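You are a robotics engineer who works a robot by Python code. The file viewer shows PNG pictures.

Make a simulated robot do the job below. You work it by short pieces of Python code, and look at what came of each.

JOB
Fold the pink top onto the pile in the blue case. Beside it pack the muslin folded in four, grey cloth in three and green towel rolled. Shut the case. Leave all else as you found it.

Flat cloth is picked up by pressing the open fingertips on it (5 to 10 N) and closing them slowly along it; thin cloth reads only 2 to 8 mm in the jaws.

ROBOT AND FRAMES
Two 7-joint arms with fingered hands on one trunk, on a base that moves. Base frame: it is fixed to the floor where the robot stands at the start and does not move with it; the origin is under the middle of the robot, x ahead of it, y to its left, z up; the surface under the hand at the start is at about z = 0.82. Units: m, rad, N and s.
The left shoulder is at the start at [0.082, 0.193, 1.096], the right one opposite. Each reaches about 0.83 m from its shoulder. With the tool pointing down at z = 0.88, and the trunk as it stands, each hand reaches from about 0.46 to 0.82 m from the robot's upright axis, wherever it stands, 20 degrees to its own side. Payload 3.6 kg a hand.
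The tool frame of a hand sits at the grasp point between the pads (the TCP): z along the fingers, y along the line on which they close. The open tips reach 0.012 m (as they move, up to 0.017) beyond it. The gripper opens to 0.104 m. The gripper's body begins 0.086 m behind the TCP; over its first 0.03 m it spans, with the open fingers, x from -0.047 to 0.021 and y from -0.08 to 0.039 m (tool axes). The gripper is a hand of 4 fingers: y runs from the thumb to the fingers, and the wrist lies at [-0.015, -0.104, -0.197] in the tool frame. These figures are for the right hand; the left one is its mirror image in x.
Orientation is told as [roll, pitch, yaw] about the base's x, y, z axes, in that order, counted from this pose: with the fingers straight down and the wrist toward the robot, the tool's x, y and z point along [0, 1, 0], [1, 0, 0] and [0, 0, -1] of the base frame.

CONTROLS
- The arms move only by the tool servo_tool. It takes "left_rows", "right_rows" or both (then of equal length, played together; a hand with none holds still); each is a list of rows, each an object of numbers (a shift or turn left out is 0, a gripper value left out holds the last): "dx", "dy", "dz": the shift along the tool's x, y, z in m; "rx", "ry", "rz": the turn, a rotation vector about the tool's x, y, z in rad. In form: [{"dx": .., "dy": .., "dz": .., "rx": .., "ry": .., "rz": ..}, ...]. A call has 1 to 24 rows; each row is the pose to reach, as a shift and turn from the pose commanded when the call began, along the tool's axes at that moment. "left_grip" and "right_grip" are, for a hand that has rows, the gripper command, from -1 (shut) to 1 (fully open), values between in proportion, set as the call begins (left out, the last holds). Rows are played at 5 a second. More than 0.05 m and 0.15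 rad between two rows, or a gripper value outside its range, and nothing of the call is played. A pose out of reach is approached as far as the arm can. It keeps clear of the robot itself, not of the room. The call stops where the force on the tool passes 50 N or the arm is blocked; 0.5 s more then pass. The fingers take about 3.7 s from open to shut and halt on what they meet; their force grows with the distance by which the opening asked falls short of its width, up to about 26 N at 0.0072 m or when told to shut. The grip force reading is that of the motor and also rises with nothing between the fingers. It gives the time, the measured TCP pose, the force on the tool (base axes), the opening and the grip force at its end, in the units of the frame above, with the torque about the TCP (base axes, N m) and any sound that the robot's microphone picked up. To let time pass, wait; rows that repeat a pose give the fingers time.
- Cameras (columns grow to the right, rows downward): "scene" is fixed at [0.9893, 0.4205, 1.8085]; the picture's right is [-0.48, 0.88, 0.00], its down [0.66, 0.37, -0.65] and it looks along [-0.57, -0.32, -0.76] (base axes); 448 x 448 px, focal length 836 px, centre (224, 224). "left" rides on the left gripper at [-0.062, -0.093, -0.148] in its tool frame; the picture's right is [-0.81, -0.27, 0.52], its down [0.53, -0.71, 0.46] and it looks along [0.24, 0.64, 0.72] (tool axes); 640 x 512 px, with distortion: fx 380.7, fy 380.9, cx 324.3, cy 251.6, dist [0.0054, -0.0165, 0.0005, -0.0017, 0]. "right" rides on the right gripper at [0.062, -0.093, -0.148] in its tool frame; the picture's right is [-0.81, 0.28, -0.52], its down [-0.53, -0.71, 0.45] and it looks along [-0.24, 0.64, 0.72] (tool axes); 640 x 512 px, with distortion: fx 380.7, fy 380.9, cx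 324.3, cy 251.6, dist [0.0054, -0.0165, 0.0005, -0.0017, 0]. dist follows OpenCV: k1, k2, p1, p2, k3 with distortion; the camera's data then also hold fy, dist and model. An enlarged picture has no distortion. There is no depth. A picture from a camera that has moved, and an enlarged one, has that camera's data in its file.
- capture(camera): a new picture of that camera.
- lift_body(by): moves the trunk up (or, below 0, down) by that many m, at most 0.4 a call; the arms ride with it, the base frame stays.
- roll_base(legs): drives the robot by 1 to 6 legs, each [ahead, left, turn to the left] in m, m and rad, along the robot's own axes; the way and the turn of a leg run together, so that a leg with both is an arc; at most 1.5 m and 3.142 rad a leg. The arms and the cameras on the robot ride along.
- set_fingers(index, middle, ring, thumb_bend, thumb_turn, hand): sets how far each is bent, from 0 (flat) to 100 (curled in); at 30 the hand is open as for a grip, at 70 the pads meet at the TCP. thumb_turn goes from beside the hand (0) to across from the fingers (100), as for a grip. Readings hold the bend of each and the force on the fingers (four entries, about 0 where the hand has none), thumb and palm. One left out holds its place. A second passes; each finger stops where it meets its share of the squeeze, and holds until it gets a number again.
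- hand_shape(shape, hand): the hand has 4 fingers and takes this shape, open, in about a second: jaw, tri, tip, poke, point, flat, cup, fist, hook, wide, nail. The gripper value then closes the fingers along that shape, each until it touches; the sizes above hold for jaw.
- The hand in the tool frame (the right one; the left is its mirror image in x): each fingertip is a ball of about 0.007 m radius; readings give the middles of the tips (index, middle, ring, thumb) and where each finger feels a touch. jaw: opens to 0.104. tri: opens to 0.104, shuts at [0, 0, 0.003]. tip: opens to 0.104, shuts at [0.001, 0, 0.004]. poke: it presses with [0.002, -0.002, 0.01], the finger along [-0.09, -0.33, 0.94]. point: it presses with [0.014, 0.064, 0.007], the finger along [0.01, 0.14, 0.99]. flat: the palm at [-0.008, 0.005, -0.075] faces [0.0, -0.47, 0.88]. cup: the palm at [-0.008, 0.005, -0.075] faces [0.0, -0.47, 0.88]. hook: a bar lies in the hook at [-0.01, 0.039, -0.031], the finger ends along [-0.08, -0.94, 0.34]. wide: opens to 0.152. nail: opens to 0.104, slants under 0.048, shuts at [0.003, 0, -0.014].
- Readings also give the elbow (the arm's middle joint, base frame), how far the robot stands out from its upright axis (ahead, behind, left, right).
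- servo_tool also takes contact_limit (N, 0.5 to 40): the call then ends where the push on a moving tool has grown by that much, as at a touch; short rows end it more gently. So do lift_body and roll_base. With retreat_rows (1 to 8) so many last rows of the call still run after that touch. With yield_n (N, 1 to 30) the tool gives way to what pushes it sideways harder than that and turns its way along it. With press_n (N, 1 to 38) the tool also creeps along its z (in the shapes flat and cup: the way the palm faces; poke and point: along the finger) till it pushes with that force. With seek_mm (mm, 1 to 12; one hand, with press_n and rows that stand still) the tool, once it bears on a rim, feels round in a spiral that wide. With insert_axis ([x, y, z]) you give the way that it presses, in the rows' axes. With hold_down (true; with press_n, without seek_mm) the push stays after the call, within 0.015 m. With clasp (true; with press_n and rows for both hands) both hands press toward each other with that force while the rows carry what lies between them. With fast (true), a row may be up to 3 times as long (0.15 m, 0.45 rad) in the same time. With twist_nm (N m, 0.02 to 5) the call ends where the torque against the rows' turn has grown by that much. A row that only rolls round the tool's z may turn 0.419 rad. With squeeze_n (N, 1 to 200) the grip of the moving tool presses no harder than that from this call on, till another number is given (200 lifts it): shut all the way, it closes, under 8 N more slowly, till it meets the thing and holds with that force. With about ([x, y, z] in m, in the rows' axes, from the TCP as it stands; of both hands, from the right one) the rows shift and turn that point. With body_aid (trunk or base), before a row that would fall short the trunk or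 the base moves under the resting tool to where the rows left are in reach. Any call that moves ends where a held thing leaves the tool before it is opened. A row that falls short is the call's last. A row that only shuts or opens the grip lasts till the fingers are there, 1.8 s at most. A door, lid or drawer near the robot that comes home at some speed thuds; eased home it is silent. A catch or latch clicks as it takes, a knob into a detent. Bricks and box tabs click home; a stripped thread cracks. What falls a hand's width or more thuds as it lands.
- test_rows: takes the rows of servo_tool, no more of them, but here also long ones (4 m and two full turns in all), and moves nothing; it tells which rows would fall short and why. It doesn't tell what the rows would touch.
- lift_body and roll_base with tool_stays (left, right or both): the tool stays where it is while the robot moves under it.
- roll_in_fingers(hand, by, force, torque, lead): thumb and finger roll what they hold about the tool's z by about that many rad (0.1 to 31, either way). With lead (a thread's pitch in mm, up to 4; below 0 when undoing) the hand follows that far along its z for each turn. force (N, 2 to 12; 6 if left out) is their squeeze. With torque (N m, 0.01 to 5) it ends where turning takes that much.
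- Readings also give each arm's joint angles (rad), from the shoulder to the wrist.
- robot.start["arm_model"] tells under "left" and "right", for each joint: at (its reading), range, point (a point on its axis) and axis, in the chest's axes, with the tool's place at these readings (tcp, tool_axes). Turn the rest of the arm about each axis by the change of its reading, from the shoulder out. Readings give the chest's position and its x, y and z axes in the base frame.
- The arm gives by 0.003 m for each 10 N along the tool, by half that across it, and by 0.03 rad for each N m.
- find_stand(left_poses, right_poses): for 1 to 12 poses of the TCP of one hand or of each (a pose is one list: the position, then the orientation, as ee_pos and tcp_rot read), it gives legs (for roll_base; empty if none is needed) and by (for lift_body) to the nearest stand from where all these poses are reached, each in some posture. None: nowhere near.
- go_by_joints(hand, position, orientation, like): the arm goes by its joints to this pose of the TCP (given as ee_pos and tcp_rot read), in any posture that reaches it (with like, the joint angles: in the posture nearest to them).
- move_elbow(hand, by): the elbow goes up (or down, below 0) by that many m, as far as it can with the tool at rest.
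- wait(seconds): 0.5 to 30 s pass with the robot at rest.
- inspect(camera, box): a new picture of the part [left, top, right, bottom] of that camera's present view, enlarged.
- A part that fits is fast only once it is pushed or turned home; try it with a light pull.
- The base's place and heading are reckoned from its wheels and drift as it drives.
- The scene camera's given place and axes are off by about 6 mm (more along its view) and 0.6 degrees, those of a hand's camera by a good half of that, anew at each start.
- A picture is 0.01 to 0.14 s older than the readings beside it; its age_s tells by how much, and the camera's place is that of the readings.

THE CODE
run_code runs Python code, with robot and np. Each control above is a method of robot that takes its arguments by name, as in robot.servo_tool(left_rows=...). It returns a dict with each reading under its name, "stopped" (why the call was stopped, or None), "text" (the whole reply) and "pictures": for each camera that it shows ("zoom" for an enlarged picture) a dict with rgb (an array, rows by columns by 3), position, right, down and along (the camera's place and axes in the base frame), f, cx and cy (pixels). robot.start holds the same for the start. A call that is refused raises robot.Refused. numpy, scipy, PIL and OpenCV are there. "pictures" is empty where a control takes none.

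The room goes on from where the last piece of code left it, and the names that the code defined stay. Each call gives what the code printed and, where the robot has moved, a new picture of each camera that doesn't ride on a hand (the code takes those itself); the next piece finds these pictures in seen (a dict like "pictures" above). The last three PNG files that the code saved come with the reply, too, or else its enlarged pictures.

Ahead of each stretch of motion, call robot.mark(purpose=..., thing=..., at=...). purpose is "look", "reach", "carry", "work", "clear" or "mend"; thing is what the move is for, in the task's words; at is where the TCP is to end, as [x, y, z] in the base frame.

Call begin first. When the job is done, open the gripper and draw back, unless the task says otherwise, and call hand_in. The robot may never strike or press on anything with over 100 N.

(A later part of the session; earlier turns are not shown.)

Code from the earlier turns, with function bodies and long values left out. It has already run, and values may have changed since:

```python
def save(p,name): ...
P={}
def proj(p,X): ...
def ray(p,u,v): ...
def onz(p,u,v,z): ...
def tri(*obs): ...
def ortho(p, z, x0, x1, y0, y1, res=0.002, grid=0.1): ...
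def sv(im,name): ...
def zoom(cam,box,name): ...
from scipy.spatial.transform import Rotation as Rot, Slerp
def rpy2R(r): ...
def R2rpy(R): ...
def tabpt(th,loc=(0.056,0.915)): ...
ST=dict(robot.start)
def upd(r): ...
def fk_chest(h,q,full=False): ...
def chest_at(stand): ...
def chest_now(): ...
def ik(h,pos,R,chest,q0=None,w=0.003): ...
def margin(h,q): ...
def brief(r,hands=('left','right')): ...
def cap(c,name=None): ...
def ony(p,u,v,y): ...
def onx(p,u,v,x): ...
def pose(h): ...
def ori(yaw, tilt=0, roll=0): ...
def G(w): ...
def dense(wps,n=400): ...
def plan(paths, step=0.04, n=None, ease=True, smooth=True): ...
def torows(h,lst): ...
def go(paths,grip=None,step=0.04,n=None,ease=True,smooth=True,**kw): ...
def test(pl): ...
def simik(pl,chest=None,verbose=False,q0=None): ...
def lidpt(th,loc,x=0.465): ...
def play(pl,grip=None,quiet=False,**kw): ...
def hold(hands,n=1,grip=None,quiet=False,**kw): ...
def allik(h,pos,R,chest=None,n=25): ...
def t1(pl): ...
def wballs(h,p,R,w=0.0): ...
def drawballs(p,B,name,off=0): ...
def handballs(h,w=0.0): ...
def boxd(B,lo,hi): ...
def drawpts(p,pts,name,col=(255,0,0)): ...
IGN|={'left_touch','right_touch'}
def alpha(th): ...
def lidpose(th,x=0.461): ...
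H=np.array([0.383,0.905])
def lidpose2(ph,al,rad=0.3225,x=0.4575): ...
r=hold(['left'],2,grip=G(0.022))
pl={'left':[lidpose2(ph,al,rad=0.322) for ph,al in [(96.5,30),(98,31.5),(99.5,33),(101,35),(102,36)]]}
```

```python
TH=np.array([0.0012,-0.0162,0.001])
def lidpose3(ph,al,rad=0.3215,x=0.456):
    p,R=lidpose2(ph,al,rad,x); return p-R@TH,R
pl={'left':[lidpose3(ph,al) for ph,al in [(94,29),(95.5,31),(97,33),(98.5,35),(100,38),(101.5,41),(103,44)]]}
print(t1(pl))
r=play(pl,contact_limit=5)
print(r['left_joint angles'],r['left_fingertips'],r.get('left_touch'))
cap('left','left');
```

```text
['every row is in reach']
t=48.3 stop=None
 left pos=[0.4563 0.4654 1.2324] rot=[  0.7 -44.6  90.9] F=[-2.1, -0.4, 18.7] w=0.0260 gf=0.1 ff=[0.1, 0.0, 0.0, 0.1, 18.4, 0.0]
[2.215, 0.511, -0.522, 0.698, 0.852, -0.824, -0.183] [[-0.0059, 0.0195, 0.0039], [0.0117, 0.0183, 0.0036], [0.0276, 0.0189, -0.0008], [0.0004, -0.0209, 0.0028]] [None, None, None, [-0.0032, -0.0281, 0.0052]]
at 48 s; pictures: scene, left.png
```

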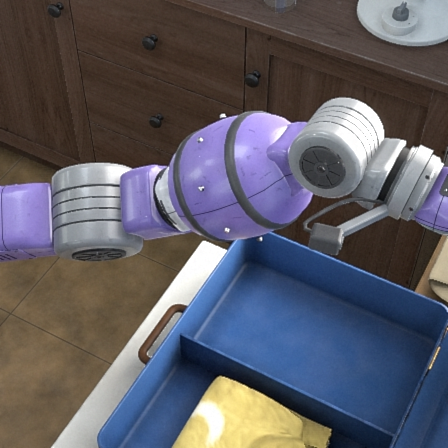

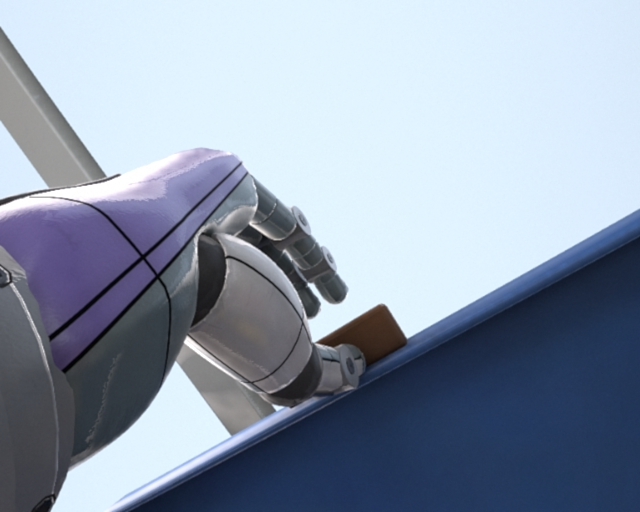

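```python
robot.mark(purpose='clear',thing='the lid of the blue case',at=[0.50,0.08,1.10])
p,R=pose('left')
pl=plan({'left':[(p+[0,-0.01,0.025],ori(91,44)),([0.455,0.36,1.26],ori(91,35)),([0.46,0.2,1.19],ori(91,12)),([0.50,0.08,1.10],ori(90,0))]})
print(len(pl['left']),t1(pl))
r=play(pl,grip={'left':G(0.04)})
print(r['left_joint angles'])
cap('left','left'); sv(ortho(P['left'],0.86,0.2,1.0,-0.05,0.6,res=0.001,grid=0.05),'a.png')
```

```text
13 ['every row is in reach']
t=51.4 stop=None
 left pos=[0.5002 0.0833 1.0906] rot=[-0.1  0.5 90. ] F=[-0.3, 0.1, 0.5] w=0.0411 gf=0.0 ff=[0.0, 0.1, 0.1, 0.1, 0.1, 0.1]
  !! left off by 0.010
[1.824, 1.408, -0.485, 2.103, 1.557, -1.73, 0.567]
at 51 s; pictures: scene, left.png, a.png
```

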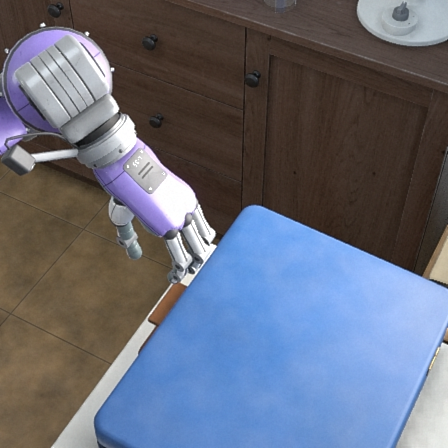

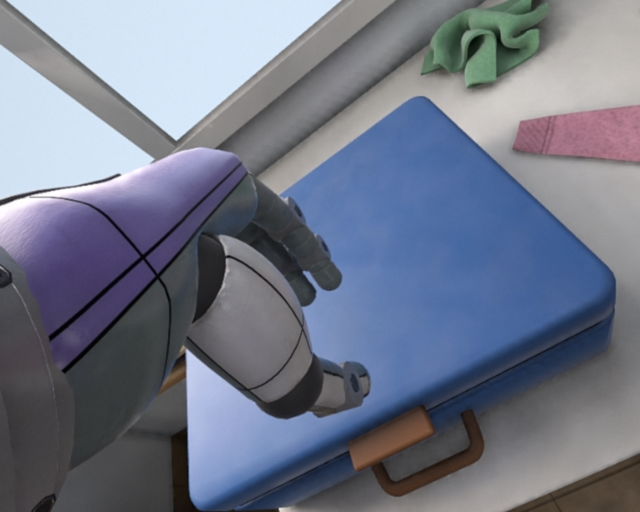

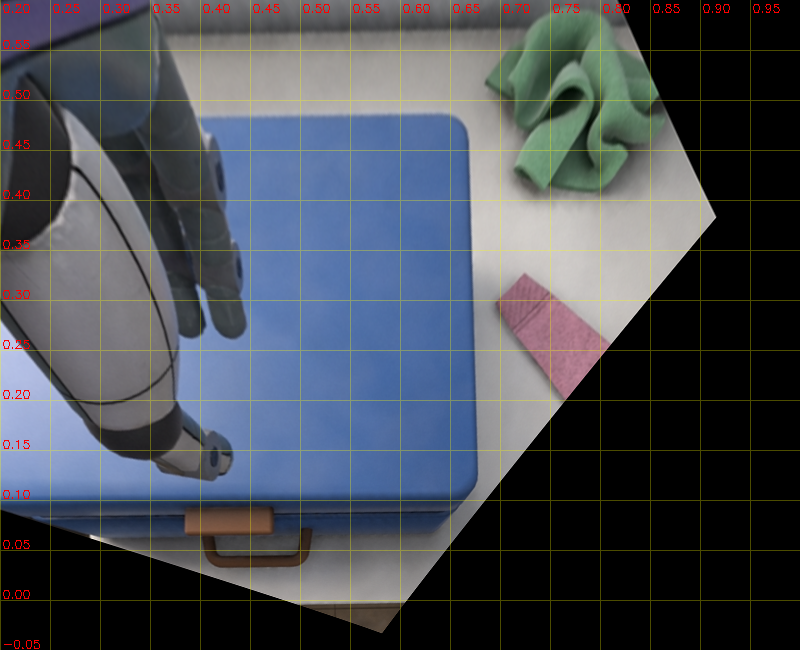

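```python
print(r['text'])
a=zoom('left',[330,380,530,512],'z1'); cap('scene','scene'); zoom('scene',[350,270,448,448],'z2')
print(r['pictures'].keys())
for k,p in r['pictures'].items(): print(k,p['age_s'])
```

```text
t: 51.4
left_ee_pos: [0.5002, 0.0833, 1.0906]
left_tcp_rot: [-0.002, 0.009, 1.571]
left_force: [-0.3, 0.1, 0.5]
left_ft_torque: [-0.04, -0.04, -0.01]
left_gripper_width: 0.0411
left_gripper_force: 0.0
left_shape: jaw
left_bend: [55.0, 55.0, 54.0, 54.0, 100.0]
left_finger forces: [0.0, 0.1, 0.1, 0.1, 0.1, 0.1]
left_fingertips: [[-0.0063, 0.0269, 0.0039], [0.0117, 0.0276, 0.003], [0.0286, 0.0277, 0.0002], [-0.0008, -0.0283, 0.0024]]
left_joint angles: [1.824, 1.408, -0.485, 2.103, 1.557, -1.73, 0.567]
left_elbow: [0.358, -0.198, 1.1]
right_ee_pos: [1.157, 0.1736, 1.0778]
right_tcp_rot: [-0.005, 0.007, 1.571]
right_force: [0.0, 0.1, 0.0]
right_ft_torque: [-0.02, 0.0, 0.01]
right_gripper_width: 0.04
right_gripper_force: 0.1
right_shape: jaw
right_bend: [55.0, 55.0, 54.0, 55.0, 100.0]
right_finger forces: [0.0, 0.0, 0.0, 0.1, 0.0, 0.0]
right_fingertips: [[0.0057, 0.0264, 0.0039], [-0.0112, 0.0272, 0.0042], [-0.0282, 0.0289, 0.0016], [-0.0005, -0.0273, 0.0028]]
right_joint angles: [1.993, 1.278, -0.74, 2.047, 1.381, -1.749, 0.714]
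right_elbow: [1.336, -0.09, 1.101]
left joints allow a turn about the tool's z of: [1.745, -0.524]
trunk travel left (down, up): [-0.326, 0.21]
robot x, y, heading: [0.867, -0.3183, 1.639]
stands out: [0.53, 0.28, 0.57, 0.56]
chest position: [0.8604, -0.2501, 1.1066]
chest axes: [[-0.0565, 0.8379, -0.5429], [-0.9977, -0.0672, 0.0], [-0.0365, 0.5417, 0.8398]]
dict_keys([])
at 51 s; pictures: z1.png, scene.png, z2.png
```

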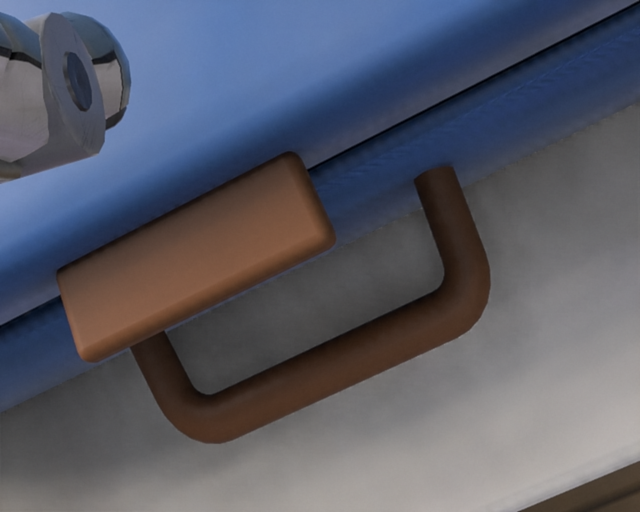

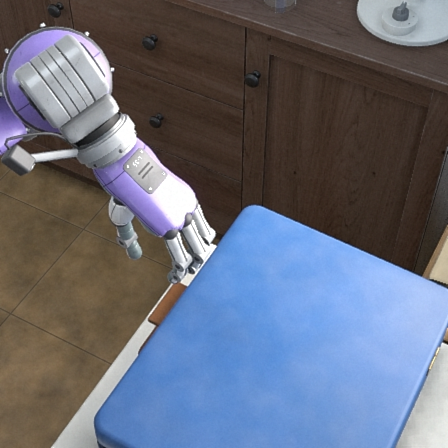

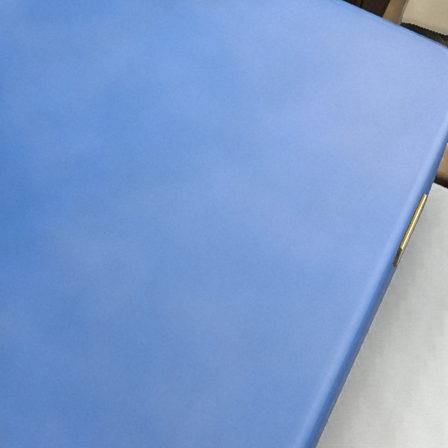

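```python
def campose(h,p,R):
    p0,R0_=pose(h); c=P[h]; o=dict(c)
    M=R@R0_.T
    o['position']=p+M@(c['position']-p0)
    for k in('right','down','along'): o[k]=M@c[k]
    return o
views=[((0.4579,0.3274,1.2222),(-0.1,-32.7,91.2),[(385,300),(360,268)],[(100,488),(640,198)]),
       ((0.4572,0.4106,1.233),(-0.5,-28.2,90.8),[(397,330),(372,293)],[(110,510),(640,222)]),
       ((0.4563,0.4654,1.2324),(0.7,-44.6,90.9),[(407,341),(383,304)],[(128,512),(640,228)])]
for p,rot,tb,rim in views:
    c=campose('left',np.array(p),rpy2R(np.radians(rot)))
    print('view',p)
    for uv in tb+rim:
        d=ray(c,*uv); o=c['position']; ts=np.linspace(0.05,0.6,2000); X=o+ts[:,None]*d
        for rad in [0.31,0.333]:
            rr=np.hypot(X[:,1]-H[0],X[:,2]-H[1]); i=np.where(np.diff(np.sign(rr-rad)))[0]
            print('  ',uv,rad,[(np.round(X[k],3),round(np.degrees(np.arctan2(X[k,2]-H[1],H[0]-X[k,1])),1)) for k in i], np.round(onx(c,*uv,0.488),3) if uv in tb else '')
print('handle root',onz(a,434,178,0.858),onz(a,350,365,0.858))
for zz_ in [0.93,0.935,0.94]: print(zz_,[onz(a,*uv,zz_) for uv in [(58,270),(295,150),(85,355),(333,238)]])
```

```text
view (0.4579, 0.3274, 1.2222)
   (385, 300) 0.31 [(array([0.486, 0.338, 1.212]), np.float64(81.7)), (array([0.414, 0.657, 1.05 ]), np.float64(152.0))] [0.488 0.328 1.217]
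   (385, 300) 0.333 [(array([0.493, 0.305, 1.229]), np.float64(76.4)), (array([0.407, 0.69 , 1.034]), np.float64(157.3))] [0.488 0.328 1.217]
   (360, 268) 0.31 [(array([0.474, 0.385, 1.215]), np.float64(90.4)), (array([0.428, 0.587, 1.139]), np.float64(131.1))] [0.488 0.326 1.238]
   (360, 268) 0.333 [(array([0.486, 0.334, 1.234]), np.float64(81.5)), (array([0.417, 0.638, 1.119]), np.float64(140.0))] [0.488 0.326 1.238]
   (100, 488) 0.31 [(array([0.286, 0.318, 1.208]), np.float64(77.9))] 
   (100, 488) 0.333 [(array([0.331, 0.29 , 1.225]), np.float64(73.8))] 
   (640, 198) 0.31 [(array([0.592, 0.315, 1.208]), np.float64(77.3))] 
   (640, 198) 0.333 [(array([0.579, 0.288, 1.224]), np.float64(73.4))] 
view (0.4572, 0.4106, 1.233)
   (397, 330) 0.31 [(array([0.485, 0.405, 1.214]), np.float64(94.0)), (array([0.419, 0.67 , 1.021]), np.float64(157.9))] [0.488 0.392 1.224]
   (397, 330) 0.333 [(array([0.493, 0.372, 1.238]), np.float64(88.1)), (array([0.411, 0.703, 0.998]), np.float64(163.8))] [0.488 0.392 1.224]
   (372, 293) 0.31 [(array([0.472, 0.464, 1.204]), np.float64(105.1)), (array([0.44 , 0.598, 1.129]), np.float64(133.8))] [0.488 0.396 1.243]
   (372, 293) 0.333 [(array([0.486, 0.405, 1.237]), np.float64(93.9)), (array([0.426, 0.656, 1.096]), np.float64(145.1))] [0.488 0.396 1.243]
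   (110, 510) 0.31 [(array([0.303, 0.385, 1.215]), np.float64(90.4))] 
   (110, 510) 0.333 [(array([0.349, 0.359, 1.237]), np.float64(85.8))] 
   (640, 222) 0.31 [(array([0.585, 0.39 , 1.215]), np.float64(91.4)), (array([0.731, 0.684, 0.98 ]), np.float64(166.0))] 
   (640, 222) 0.333 [(array([0.572, 0.362, 1.237]), np.float64(86.4))] 
view (0.4563, 0.4654, 1.2324)
   (407, 341) 0.31 [(array([0.48 , 0.485, 1.198]), np.float64(109.1)), (array([0.475, 0.508, 1.189]), np.float64(113.9))] [0.488 0.45  1.212]
   (407, 341) 0.333 [(array([0.504, 0.383, 1.238]), np.float64(90.0)), (array([0.451, 0.61 , 1.148]), np.float64(133.0))] [0.488 0.45  1.212]
   (383, 304) 0.31 [] [0.488 0.452 1.23 ]
   (383, 304) 0.333 [(array([0.491, 0.44 , 1.233]), np.float64(99.8)), (array([0.477, 0.499, 1.217]), np.float64(110.5))] [0.488 0.452 1.23 ]
   (128, 512) 0.31 [(array([0.331, 0.43 , 1.211]), np.float64(98.7)), (array([0.11 , 0.583, 1.142]), np.float64(130.2))] 
   (128, 512) 0.333 [(array([0.415, 0.372, 1.238]), np.float64(88.1))] 
   (640, 228) 0.31 [(array([0.58 , 0.444, 1.209]), np.float64(101.4)), (array([0.624, 0.56 , 1.159]), np.float64(124.9))] 
   (640, 228) 0.333 [(array([0.554, 0.376, 1.238]), np.float64(88.8)), (array([0.651, 0.628, 1.13 ]), np.float64(137.4))] 
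handle root [0.506  0.0704 0.858 ] [0.4616 0.0375 0.858 ]
0.93 [array([0.419 , 0.0736, 0.93  ]), array([0.4895, 0.0742, 0.93  ]), array([0.4192, 0.0531, 0.93  ]), array([0.4891, 0.0532, 0.93  ])]
0.935 [array([0.4213, 0.0723, 0.935 ]), array([0.4907, 0.0729, 0.935 ]), array([0.4215, 0.0521, 0.935 ]), array([0.4903, 0.0522, 0.935 ])]
0.94 [array([0.4236, 0.0709, 0.94  ]), array([0.4919, 0.0715, 0.94  ]), array([0.4238, 0.0511, 0.94  ]), array([0.4915, 0.0512, 0.94  ])]
at 51 s; pictures: none, as the robot has not moved
```

```python
TH=np.array([-0.0004,-0.0178,0.003])
def lp(ph,al,x=None):
    rad=np.interp(ph,[0,80,92,102,115],[0.3235,0.325,0.3245,0.323,0.322])
    if x is None: x=0.461-0.005*min(ph,90)/90
    p,R=lidpose2(ph,al,rad,x); return p-R@TH,R
appr=[([0.43,0.03,1.04],ori(93,28)),([0.425,0.012,0.965],ori(92,62)),([0.458,0.022,0.934],ori(91,84)),([0.461,0.0575,0.931],ori(91,86))]
pl=plan({'left':appr}); print(len(pl['left']),t1(pl))
print(min(boxd(wballs('left',p,R,0.04),[0.25,0.072,0.8],[0.655,0.38,0.952]).min() for p,R in pl['left'][:-2]))
phs=np.r_[3,6,np.linspace(11,86,14),90,93]
arc=[lp(ph,np.interp(ph,[0,8,45,80,93],[86,84,55,38,35])) for ph in phs]
print(arc[0][0])
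print(t1({'left':pl['left'][::3]+[pl['left'][-1]]+arc[::2]+[lp(100,45),lp(105,55),lp(110,62),lp(115,66)]}))
```

```text
15 ['every row is in reach']
0.03908992474935196
[0.4605 0.0584 0.9399]
['left hand would fall short: row 19 (row 19: joint 2, 5 at its end (1 is at the shoulder); short by 0.009 m and 0.017 rad; another posture of the arm reaches the last pose; with body_aid the robot looks for a place from which the rows are in reach)']
at 51 s; pictures: scene
```

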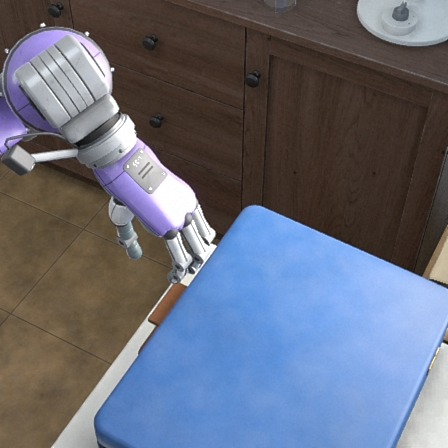

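```python
robot.mark(purpose='mend',thing='open the lid of the blue case again',at=[0.461,0.0575,0.931])
aPrev=a
r=go({'left':appr[:3]},grip={'left':G(0.021)})
b=zoom('left',[230,200,470,440],'z1')
```

```text
t=54.6 stop=None
 left pos=[0.4578 0.0219 0.9346] rot=[  1.  -83.9  90. ] F=[-0.3, 0.5, -0.5] w=0.0185 gf=0.0 ff=[0.0, 0.0, 0.0, 0.0, 0.0, 0.1]
at 55 s; pictures: scene, z1.png
```

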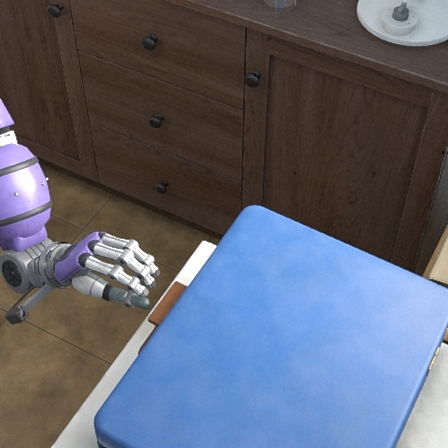

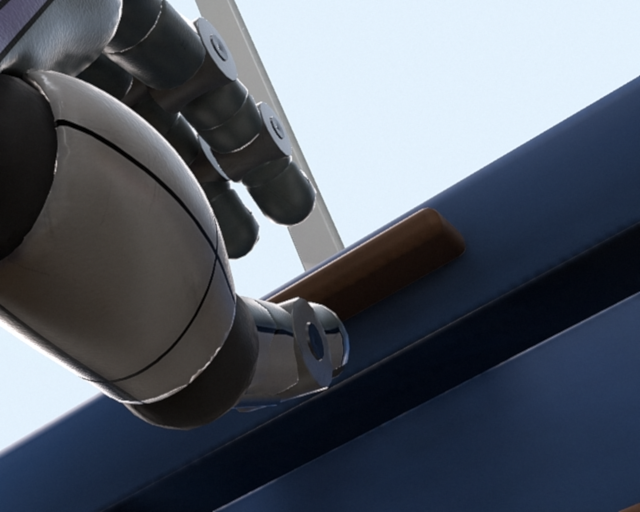

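```python
print(tri((aPrev,333,240),(b,431,211)), ony(b,431,211,0.051), ony(b,466,255,0.072),'gap',ony(b,600,250,0.072),ony(b,600,312,0.072))
print(r['left_fingertips'])
```

```text
(array([0.4908, 0.0512, 0.9381]), [array([-0., -0.]), array([ 0., -0.])]) [0.4909 0.051  0.938 ] [0.4898 0.072  0.9316] gap [0.5188 0.072  0.9163] [0.511  0.072  0.9038]
[[-0.0055, 0.0173, 0.0038], [0.0113, 0.0173, 0.0039], [0.0278, 0.0179, 0.0004], [-0.0001, -0.0182, 0.0028]]
at 55 s; pictures: none, as the robot has not moved
```

```python
r=go({'left':[([0.461,0.0575,0.9365],ori(91,86))]},n=2)
if abs(r['left_force'][1])<4:
    arc=[lp(ph,np.interp(ph,[0,8,45,80,93],[86,84,55,38,35])) for ph in np.r_[5,np.linspace(10,85,14),89,92]]
    r=play({'left':arc})
    print(r['left_joint angles'],r['left_fingertips'],r.get('left_touch'))
    r=hold(['left'],3)
cap('left','left');
```

```text
t=55.3 stop=None
 left pos=[0.4614 0.0582 0.9355] rot=[  0.  -86.   90.9] F=[-0.3, 0.3, -0.4] w=0.0185 gf=0.1 ff=[0.0, 0.0, 0.1, 0.0, 0.1, 0.0]
t=59.2 stop=None
 left pos=[0.4541 0.4068 1.2423] rot=[  0.1 -35.   90.8] F=[0.2, 0.1, -0.1] w=0.0207 gf=0.1 ff=[0.0, 0.1, 0.1, 0.0, 0.0, 0.0]
[-0.145, 2.489, 0.661, 0.911, 2.33, -0.494, -0.082] [[-0.0055, 0.0173, 0.0038], [0.0113, 0.0173, 0.0039], [0.0278, 0.0179, 0.0004], [-0.0002, -0.0184, 0.0031]] None
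  extra: {'left_mean force': [-0.08, 0.03, -0.33], 'right_mean force': [0.15, 0.18, 0.12]}
t=59.9 stop=None
 left pos=[0.4542 0.4067 1.2427] rot=[  0.1 -35.1  90.8] F=[-0.1, 0.0, -0.3] w=0.0207 gf=0.1 ff=[0.1, 0.1, 0.1, 0.0, 0.1, 0.0]
at 60 s; pictures: scene, left.png
```

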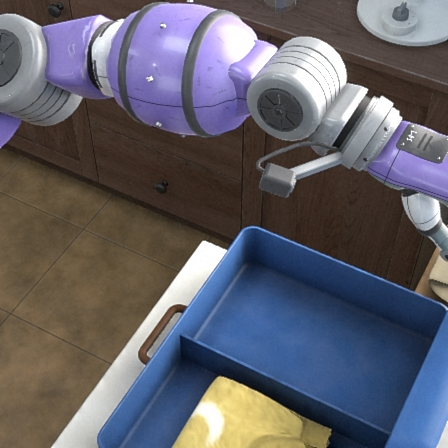

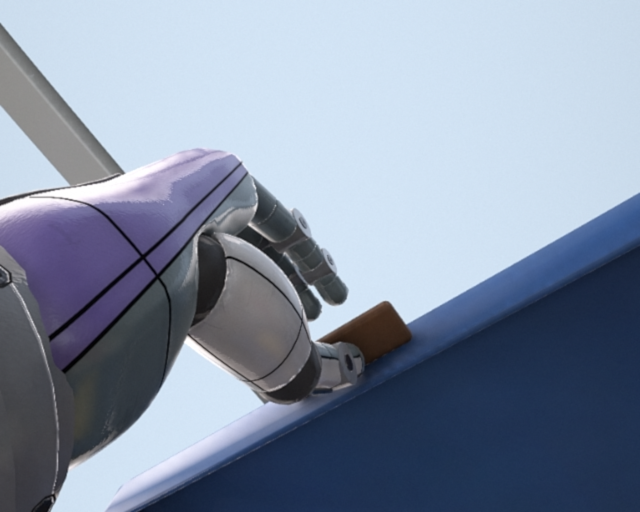

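```python
def tabinfo(name='z1'):
    return zoom('left',[290,250,450,410],name)
tabinfo('z0')
for ph,al in [(96,39),(100,44)]:
    p0,R0_=pose('left')
    r=go({'left':[lp(ph,al)]},n=3,ease=False,contact_limit=3)
    print(r['left_joint angles'],r.get('left_touch')); tabinfo('z%d'%ph)
    if r['stopped']: break
```

```text
t=61.3 stop=None
 left pos=[0.4555 0.4291 1.2398] rot=[ -0.5 -39.1  91.5] F=[-0.4, 0.2, -0.3] w=0.0207 gf=0.1 ff=[0.1, 0.0, 0.0, 0.0, 0.0, 0.0]
[-0.23, 2.491, 0.754, 0.867, 2.253, -0.419, -0.054] None
t=62.5 stop=None
 left pos=[0.4557 0.4496 1.2379] rot=[  0.  -43.9  91.2] F=[-0.2, 0.0, 0.0] w=0.0207 gf=0.0 ff=[0.1, 0.1, 0.0, 0.0, 0.0, 0.1]
[-0.302, 2.499, 0.799, 0.831, 2.251, -0.314, -0.086] None
at 63 s; pictures: scene, z0.png, z96.png, z100.png
```

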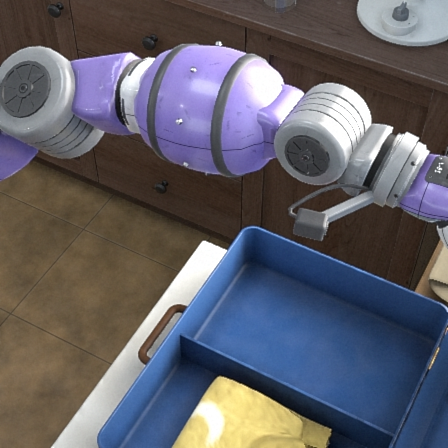

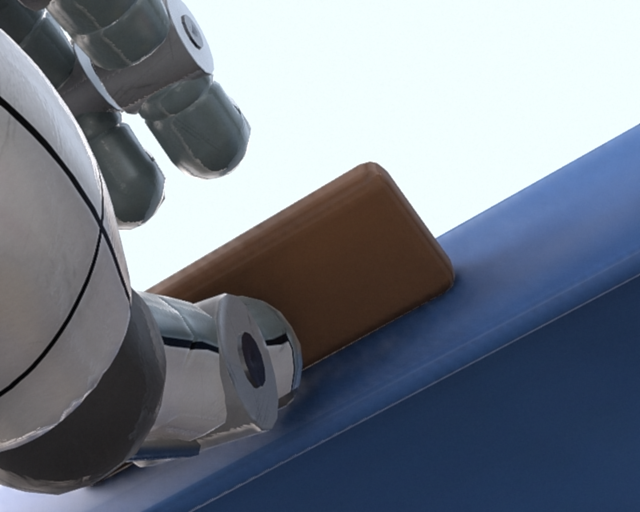

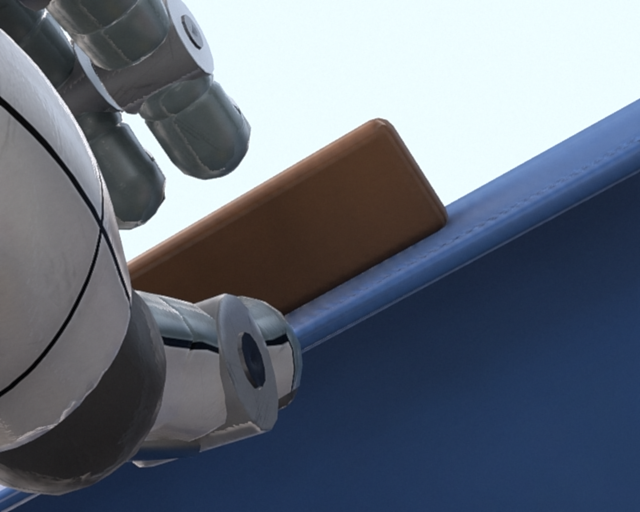

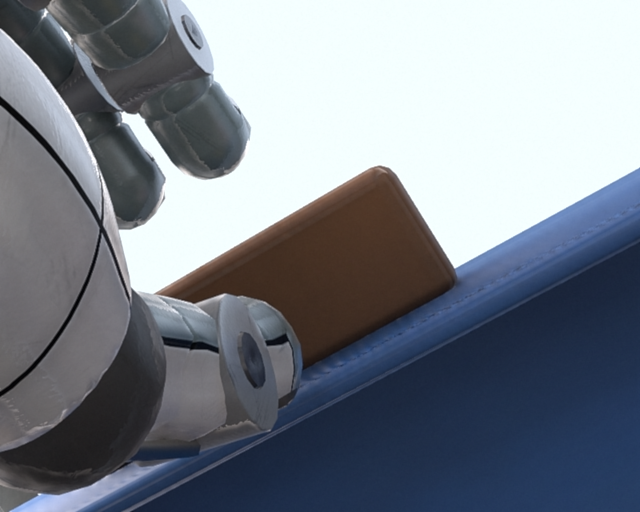

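```python
robot.mark(purpose='clear',thing='the lid of the blue case',at=[0.50,0.10,1.10])
p,R=pose('left')
pl=plan({'left':[(p+[0,-0.03,0.012],ori(91,42)),([0.456,0.33,1.25],ori(91,32)),([0.465,0.2,1.19],ori(91,12)),([0.50,0.10,1.10],ori(90,0))]},step=0.035)
print(len(pl['left']),t1(pl))
r=play(pl)
print(r['left_joint angles'])
cap('left','left'); sv(ortho(P['left'],0.86,0.2,1.0,-0.05,0.6,res=0.001,grid=0.05),'a.png')
```

```text
13 ['every row is in reach']
t=65.6 stop=None
 left pos=[0.4981 0.0997 1.0997] rot=[ 0.4 -0.1 89.8] F=[0.0, -0.3, -0.1] w=0.0207 gf=0.0 ff=[0.0, 0.0, 0.0, 0.0, 0.0, 0.1]
[0.853, 2.178, 0.021, 2.042, 2.002, -0.974, 0.393]
at 66 s; pictures: scene, left.png, a.png
```

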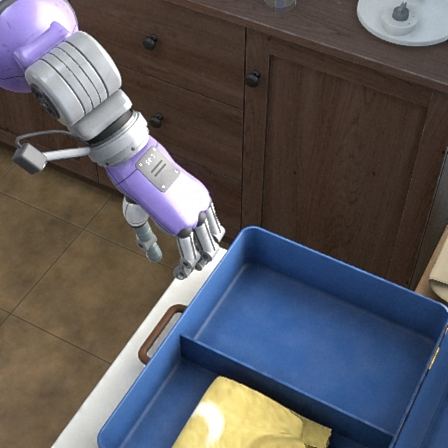

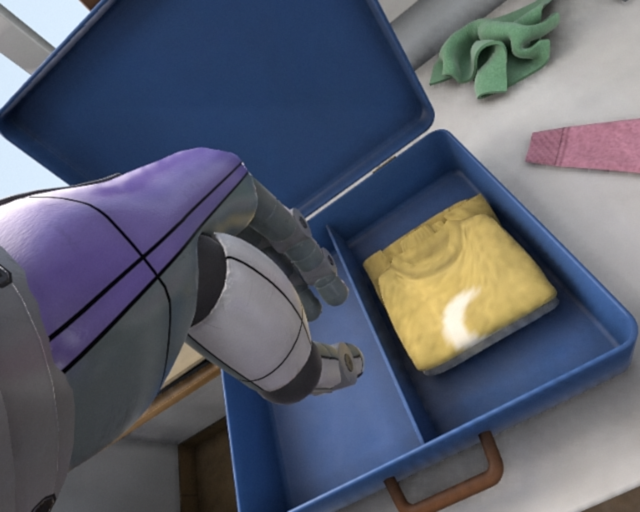

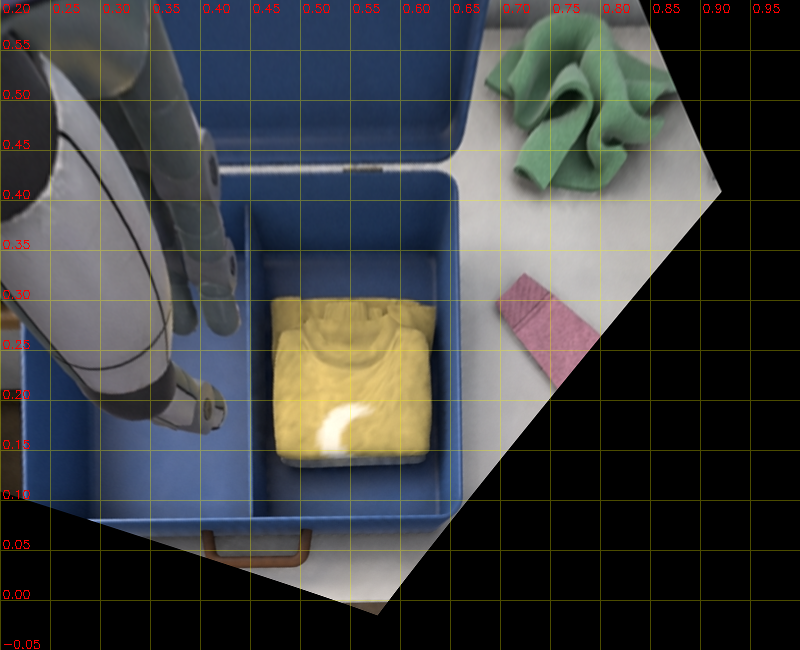

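```python
cap('right','right')
V={'L_case':P['left'],'R_shirt':P['right']}
sv(ortho(P['right'],0.823,0.65,1.6,-0.05,0.68,res=0.001,grid=0.05),'a.png')
zoom('left',[340,170,580,400],'z1'); zoom('scene',[160,330,360,448],'z2')
```

```text
at 66 s; pictures: a.png, z1.png, z2.png
```

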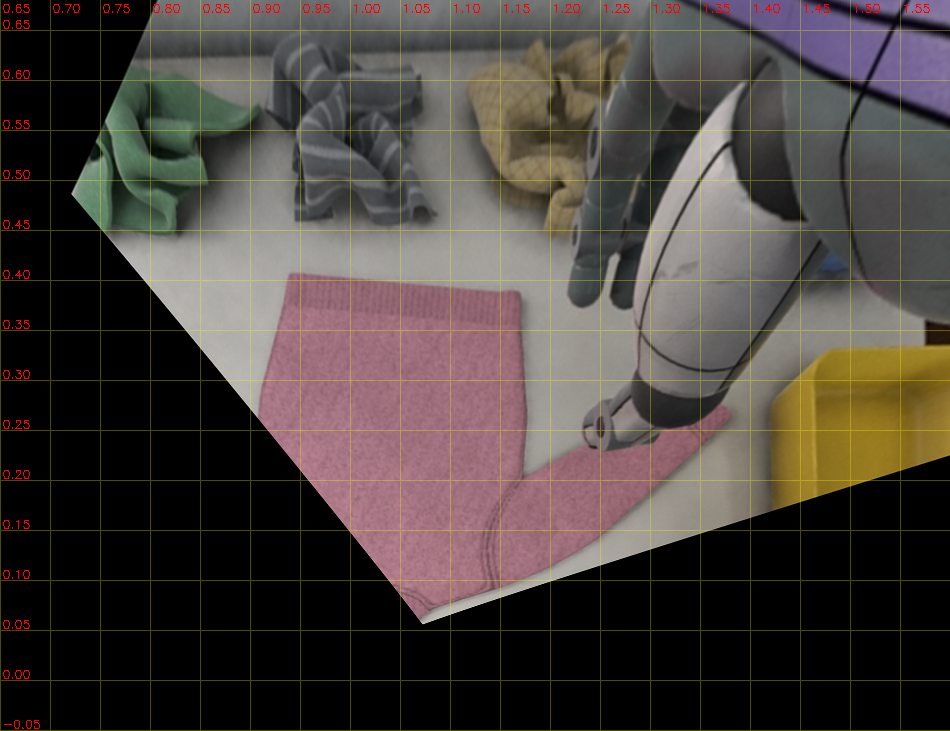

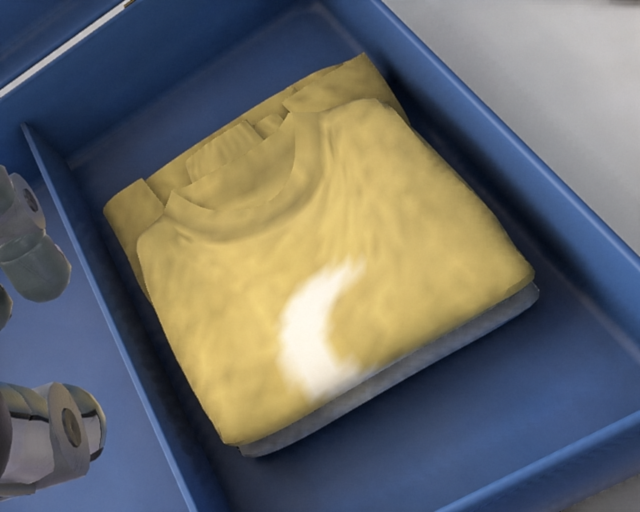

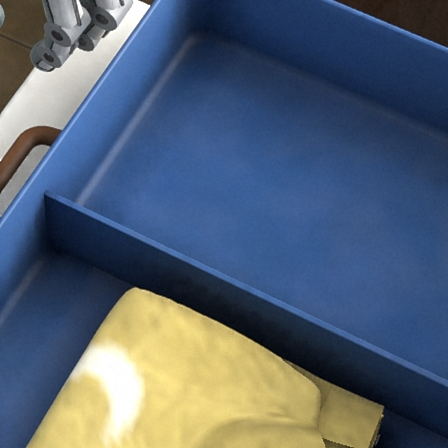

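```python
def drive(x,y,hd,**kw):
    x0,y0,h0=ST['robot x, y, heading']; d=np.array([x-x0,y-y0]); c,s=np.cos(h0),np.sin(h0)
    loc=np.array([c*d[0]+s*d[1],-s*d[0]+c*d[1]]); ph=np.radians(hd)-h0
    if abs(ph)>1e-3:
        M=np.array([[np.sin(ph),-(1-np.cos(ph))],[1-np.cos(ph),np.sin(ph)]])/ph; loc=np.linalg.solve(M,loc)
    r=upd(robot.roll_base(legs=[[float(loc[0]),float(loc[1]),float(ph)]],**kw))
    print('base',r['robot x, y, heading'],r['stopped'],{k:v for k,v in r.items() if k not in IGN}); return r
def both(z=0.823,x0=0.62,x1=1.5,y0=-0.05,y1=0.68,res=0.001,names=('a.png','b.png')):
    cap('left');cap('right')
    sv(ortho(P['left'],z,x0,x1,y0,y1,res,0.05),names[0]); sv(ortho(P['right'],z,x0,x1,y0,y1,res,0.05),names[1])
robot.mark(purpose='reach',thing='the pink top',at=[0.70,0.11,1.10])
r=drive(1.04,-0.335,90); brief(r)
both()
```

```text
base [1.0373, -0.3293, 1.572] None {}
t=68.1 stop=None
 left pos=[0.7004 0.1093 1.0999] rot=[ 0.2 -0.1 85.8] F=[0.4, 0.0, 0.0] w=0.0207 gf=0.1 ff=[0.0, 0.1, 0.0, 0.0, 0.1, 0.1]
 right pos=[1.3627 0.1373 1.0776] rot=[-0.3  0.4 86.1] F=[0.2, 0.1, 0.1] w=0.0400 gf=0.1 ff=[0.0, 0.0, 0.1, 0.0, 0.1, 0.0]
at 68 s; pictures: scene, a.png, b.png
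```

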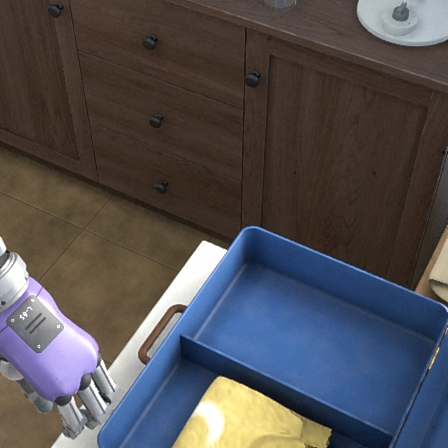

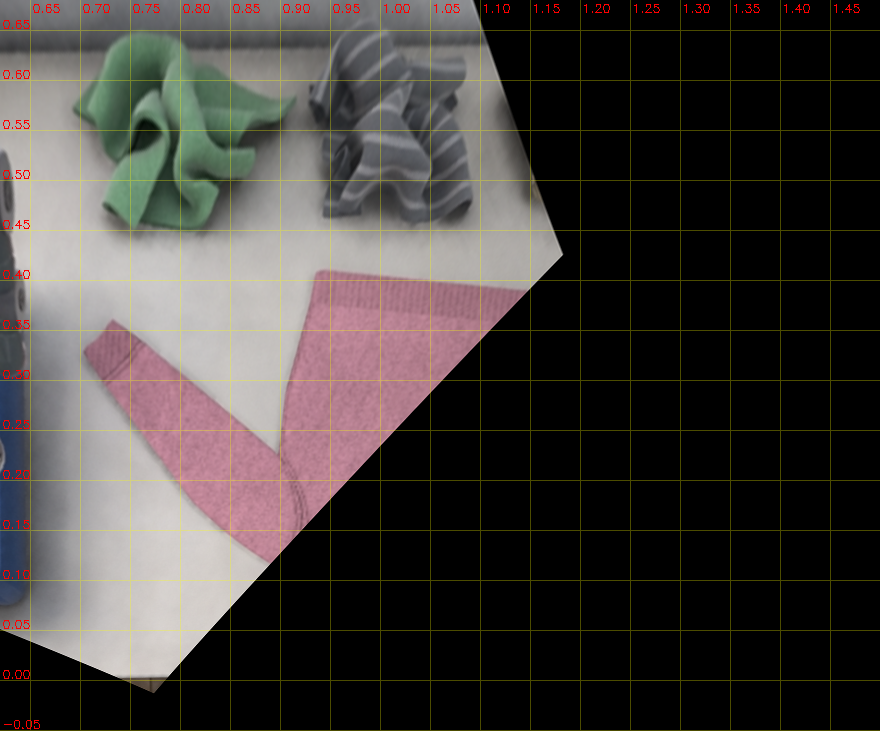

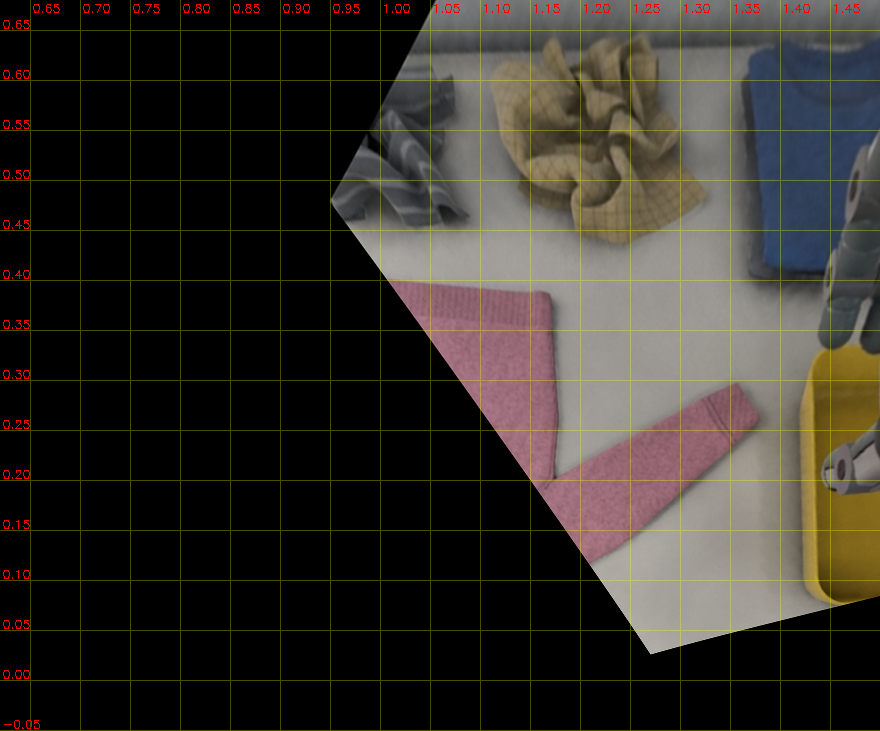

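```python
save(P['right'],'right.png'); save(P['left'],'left.png')
def clear(h,p,R,w=0.03):
    B=wballs(h,np.asarray(p,float),R,w)
    d_case=boxd(B,[0.255,0.07,0.8],[0.656,0.385,0.906]).min()
    c,s=np.cos(np.radians(100)),np.sin(np.radians(100)); Y=B[:,1]-0.383; Zz=B[:,2]-0.905
    L=np.c_[B[:,0],c*Y-s*Zz,s*Y+c*Zz,B[:,3]]
    d_lid=boxd(L,[0.255,-0.335,0],[0.656,0,0.037]).min()
    d_tub=boxd(B,[1.40,0.05,0.8],[1.6,0.32,0.89]).min()
    return np.round([d_case,d_lid,d_tub],3)
for yaw in [0,15,30,45]:
  for tilt in [-15,0]:
    R=ori(yaw,tilt); p=[0.718,0.335,0.835]
    q,e,er,el=ik('left',p,R,chest_now()); print('L',yaw,tilt,clear('left',p,R),round(e+0.1*er,3),np.round(q,2),np.round(el,2))
for yaw in [180,165,150]:
  for tilt in [-15,0]:
    R=ori(yaw,tilt); p=[1.365,0.27,0.835]
    q,e,er,el=ik('right',p,R,chest_now()); print('R',yaw,tilt,clear('right',p,R),round(e+0.1*er,3),np.round(q,2),np.round(el,2))
```

```text
L 0 -15 [0.029 0.019 0.624] 0.026 [-1.06  2.54  1.54  0.63  1.97 -1.39 -1.59] [0.69 0.02 1.08]
L 0 0 [0.008 0.014 0.631] 0.033 [-1.09  2.54  1.53  0.47  2.25 -1.44 -1.77] [0.69 0.02 1.07]
L 15 -15 [0.03  0.03  0.624] 0.017 [-1.06  2.54  1.52  0.62  1.98 -1.32 -1.35] [0.69 0.02 1.08]
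L 15 0 [0.01  0.022 0.63 ] 0.012 [ 1.94  0.46 -0.7   0.23  1.41 -1.54 -1.62] [0.73 0.04 1.06]
L 30 -15 [0.031 0.035 0.627] 0.008 [-1.04  2.54  1.46  0.63  2.   -1.25 -1.1 ] [0.69 0.02 1.08]
L 30 0 [0.013 0.031 0.632] 0.001 [-0.93  2.52  0.92  0.59  2.8  -1.11 -1.43] [0.68 0.02 1.1 ]
L 45 -15 [0.034 0.034 0.633] 0.001 [-0.93  2.54  1.13  0.69  2.22 -1.09 -0.85] [0.69 0.02 1.1 ]
L 45 0 [0.019 0.034 0.637] 0.0 [-0.82  2.4   0.87  0.91  2.66 -0.81 -1.09] [ 0.65 -0.    1.12]
R 180 -15 [0.65  0.657 0.002] 0.0 [ 1.79  0.7  -0.92  0.9   1.48 -1.67 -1.44] [ 1.41 -0.    1.02]
R 180 0 [ 0.658  0.664 -0.008] 0.001 [ 1.78  0.65 -0.76  0.66  1.58 -1.73 -1.63] [1.4  0.   1.02]
R 165 -15 [0.65  0.661 0.003] 0.0 [ 1.76  0.75 -0.91  1.01  1.48 -1.58 -1.15] [ 1.43 -0.02  1.02]
R 165 0 [ 0.657  0.667 -0.006] 0.0 [ 1.65  0.77 -0.72  0.93  1.62 -1.56 -1.3 ] [ 1.43 -0.03  1.  ]
R 150 -15 [0.653 0.662 0.005] 0.0 [ 1.73  0.8  -0.92  1.11  1.45 -1.48 -0.86] [ 1.44 -0.03  1.02]
R 150 0 [ 0.659  0.667 -0.003] 0.0 [ 1.56  0.87 -0.72  1.15  1.61 -1.38 -0.98] [ 1.46 -0.06  1.  ]
at 68 s; pictures: right.png, left.png
```

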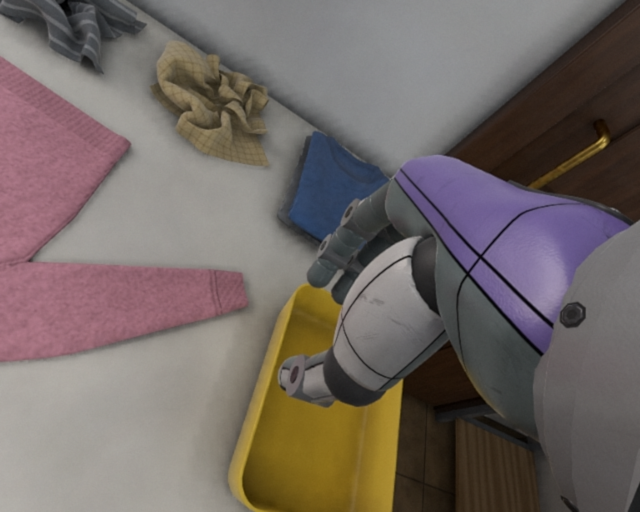

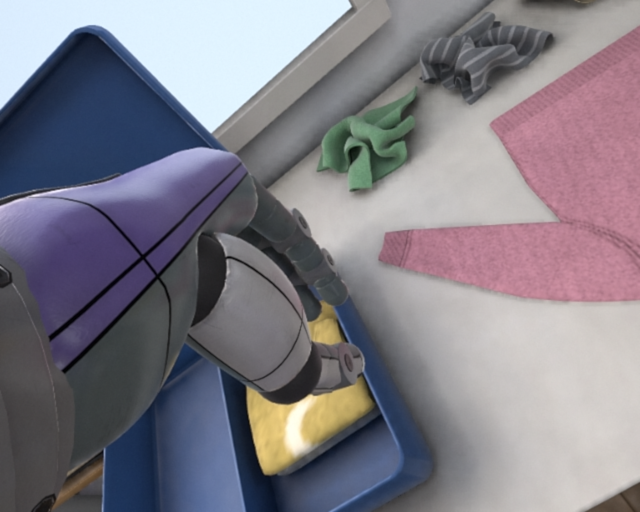

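```python
print('tub',tri((V['R_shirt'],441,398),(P['right'],305,284)))
print('cuff',tri((V['R_shirt'],383,412),(P['right'],248,305)), 'hem',tri((V['R_shirt'],278,253),(P['right'],130,144)))
print('hemL',tri((V['R_shirt'],125,140),(P['left'],490,124)))
SO=np.array([1.028,0.07]); SU=np.array([0.9966,-0.082]); SV=np.array([0.082,0.9966])
def S(u,v,z): return np.r_[SO+u*SU+v*SV,z]
def lean(R,dirdeg,ang):
    # tilt the hand so that the fingers point toward the horizontal direction dirdeg by ang degrees
    d=np.radians(dirdeg); ax=np.array([np.sin(d),-np.cos(d),0])
    return Rot.from_rotvec(ax*np.radians(ang)).as_matrix()@R
print(lean(ori(90),0,30)[:,2])
def flip(p0,p1,Hh,Rf,n=14,skew=0.0):
    p0=np.asarray(p0,float);p1=np.asarray(p1,float); out=[]
    for s in np.linspace(0,1,n+1)[1:]:
        a=np.pi*s; f=(1-np.cos(a))/2; f=0.55*f+0.45*s
        p=p0+(p1-p0)*f; p[2]+=Hh*np.sin(a)
        out.append((p,Rf(s)))
    return out
pc=np.array([1.357,0.272,0.832]); 
RfR=lambda s: lean(ori(123+(62-123)*s),33+(-45-33)*s,30*s)
fl=flip(pc,S(-0.016,0.257,0.85),0.115,RfR)
pl=plan({'right':[([1.357,0.272,0.88],ori(123)),(pc,ori(123))]+fl}); print(t1(pl)); simik(pl); print(clear('right',pc,ori(123),0.05))
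```

```text
tub (array([1.4203, 0.2911, 0.8792]), [array([-0.8,  1.1]), array([ 0.8, -1.1])])
cuff (array([1.3804, 0.2644, 0.8229]), [array([-0.7,  1.1]), array([ 0.8, -1.1])]) hem (array([1.1696, 0.3856, 0.8244]), [array([-0.8,  0.9]), array([ 0.8, -1. ])])
hemL (array([0.9386, 0.4109, 0.8194]), [array([-0.1,  0.2]), array([-0.1, -0.1])])
[ 0.5    0.    -0.866]
['right hand would fall short: row 18, 19 (row 18: joint 2 at its end (1 is at the shoulder); short by 0.011 m and 0.035 rad; no clear posture reaches the last pose from here; it does with the base 0.1 m ahead and 0.0 to the left; it does with the tool turned by [0.262, 0.454, -0.07] rad about the base axes; with body_aid the robot looks for a place from which the rows are in reach)']
right max err 0.021 at 18/19 q end [ 2.04 -0.37 -1.53  0.28  0.81 -1.61  0.97] elbow [1.09 0.03 1.07]
[0.658 0.663 0.009]
at 68 s; pictures: scene
```

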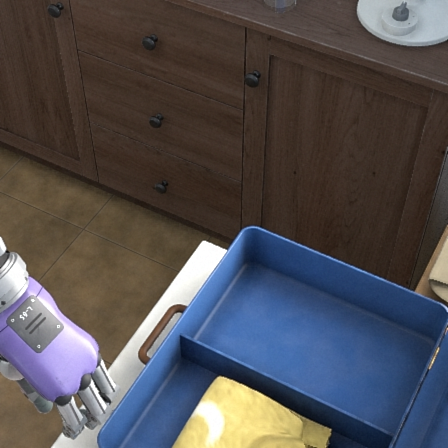

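```python
def clear(h,p,R,w=0.03):
    B=wballs(h,np.asarray(p,float),R,w)
    d_case=boxd(B,[0.255,0.07,0.8],[0.656,0.385,0.906]).min()
    c,s=np.cos(np.radians(100)),np.sin(np.radians(100)); Y=B[:,1]-0.383; Zz=B[:,2]-0.905
    L=np.c_[B[:,0],c*Y-s*Zz,s*Y+c*Zz,B[:,3]]
    d_lid=boxd(L,[0.255,-0.335,0],[0.656,0,0.037]).min()
    d_tub=boxd(B,[1.412,0.05,0.8],[1.6,0.32,0.882]).min()
    return np.round([d_case,d_lid,d_tub],3)
pc=np.array([1.351,0.268,0.832]); Rc=ori(168)
RfR=lambda s: ori(168+7*s,-8*s)
fl=flip(pc,S(-0.010,0.254,0.85),0.115,RfR)
pl=plan({'right':[([1.345,0.25,0.93],ori(155)),(pc+[0,0,0.018],Rc)]}); print(len(pl['right']),clear('right',pc,Rc,0.03))
tt=t1({'right':pl['right'][::2]+[(pc,Rc)]+fl}); print(tt)
if tt==['every row is in reach']:
    robot.mark(purpose='reach',thing='right cuff of the pink top',at=[float(x) for x in pc])
    r=play(pl,grip={'right':G(0.03)})
    r=go({'right':[(pc+[0,0,-0.008],Rc)]},n=6,ease=False,contact_limit=3)
    print(r['right_fingertips'],r.get('right_touch'))
    cap('right','right');
```

```text
13 [0.643 0.654 0.017]
['every row is in reach']
t=71.8 stop=None
 right pos=[1.3517 0.2675 0.8502] rot=[  0.    0.  167.9] F=[0.1, 0.0, -0.2] w=0.0317 gf=0.0 ff=[0.1, 0.0, 0.0, 0.1, 0.0, 0.1]
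  extra: {'stopped in row 6 (right hand)': "the force on the tool changed by as much as was asked; the commanded pose now lies on the row's line, as far along as the tool got"}
t=73.5 stop=stopped in row 6 (right hand): the force on the tool changed by as much as was asked; the commanded pose now lies on the row's line, as far along as the tool got
 right pos=[1.3516 0.2673 0.8331] rot=[  0.    0.1 167.8] F=[0.4, 0.5, 1.2] w=0.0317 gf=0.1 ff=[0.0, 0.0, 0.0, 0.0, 0.0, 0.0]
[[0.0059, 0.0226, 0.0038], [-0.0109, 0.022, 0.0038], [-0.0284, 0.0229, 0.0], [0.0003, -0.0234, 0.0032]] None
at 73 s; pictures: scene, right.png
```

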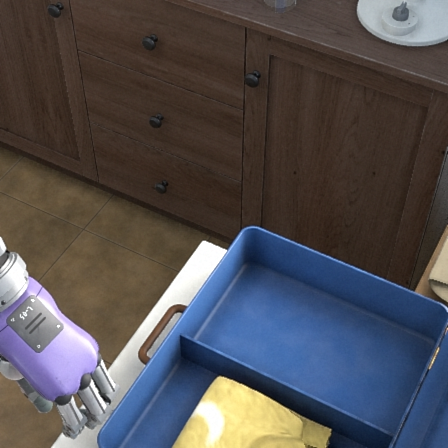

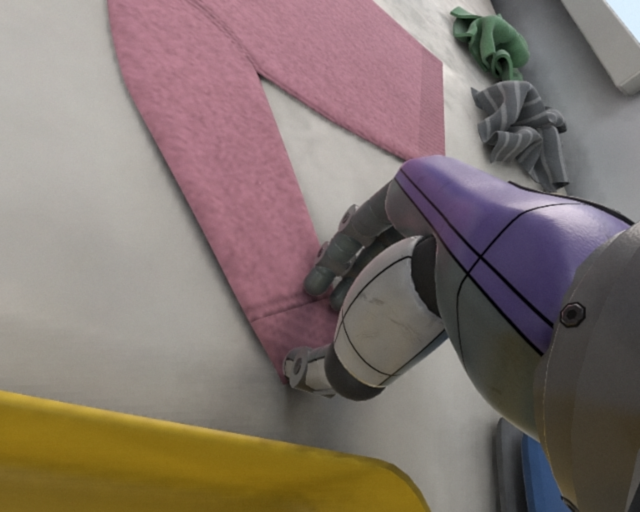

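```python
r=hold(['right'],2,press_n=6)
r=hold(['right'],6,grip=-1,press_n=6,squeeze_n=200)
print(r['right_fingertips'],r.get('right_touch'))
zoom('right',[220,220,420,420],'z1')
robot.mark(purpose='work',thing='fold the right sleeve of the pink top',at=[float(x) for x in S(-0.010,0.254,0.85)])
r=play({'right':fl[:2]})
zoom('right',[200,200,440,440],'z2');
```

```text
extra: {'left_mean force': [0.27, -0.09, -0.04], 'right_mean force': [0.56, 0.48, 4.65]}
t=74.3 stop=None
 right pos=[1.3515 0.2676 0.833 ] rot=[ -0.1   0.2 167.8] F=[0.7, 0.5, 6.1] w=0.0293 gf=0.1 ff=[0.0, 0.1, 0.0, 0.0, 0.0, 0.0]
  extra: {'left_mean force': [0.26, -0.1, -0.09], 'right_mean force': [0.61, -0.32, 5.75]}
t=77.4 stop=None
 right pos=[1.351  0.2672 0.8337] rot=[ -0.3  -0.1 167.8] F=[0.8, -0.3, 6.1] w=0.0000 gf=26.2 ff=[0.1, 0.0, 0.0, 0.0, 0.0, 0.0]
[[0.0074, -0.0014, 0.0025], [-0.0135, 0.0034, 0.0051], [-0.0284, -0.0012, -0.0008], [-0.0018, -0.0006, 0.0032]] None
t=78.4 stop=None
 right pos=[1.3225 0.2738 0.8801] rot=[  0.3   1.2 169.1] F=[0.3, -0.1, -0.1] w=0.0000 gf=26.2 ff=[0.0, 0.0, 0.0, 0.1, 0.0, 0.1]
at 79 s; pictures: scene, z1.png, z2.png
```

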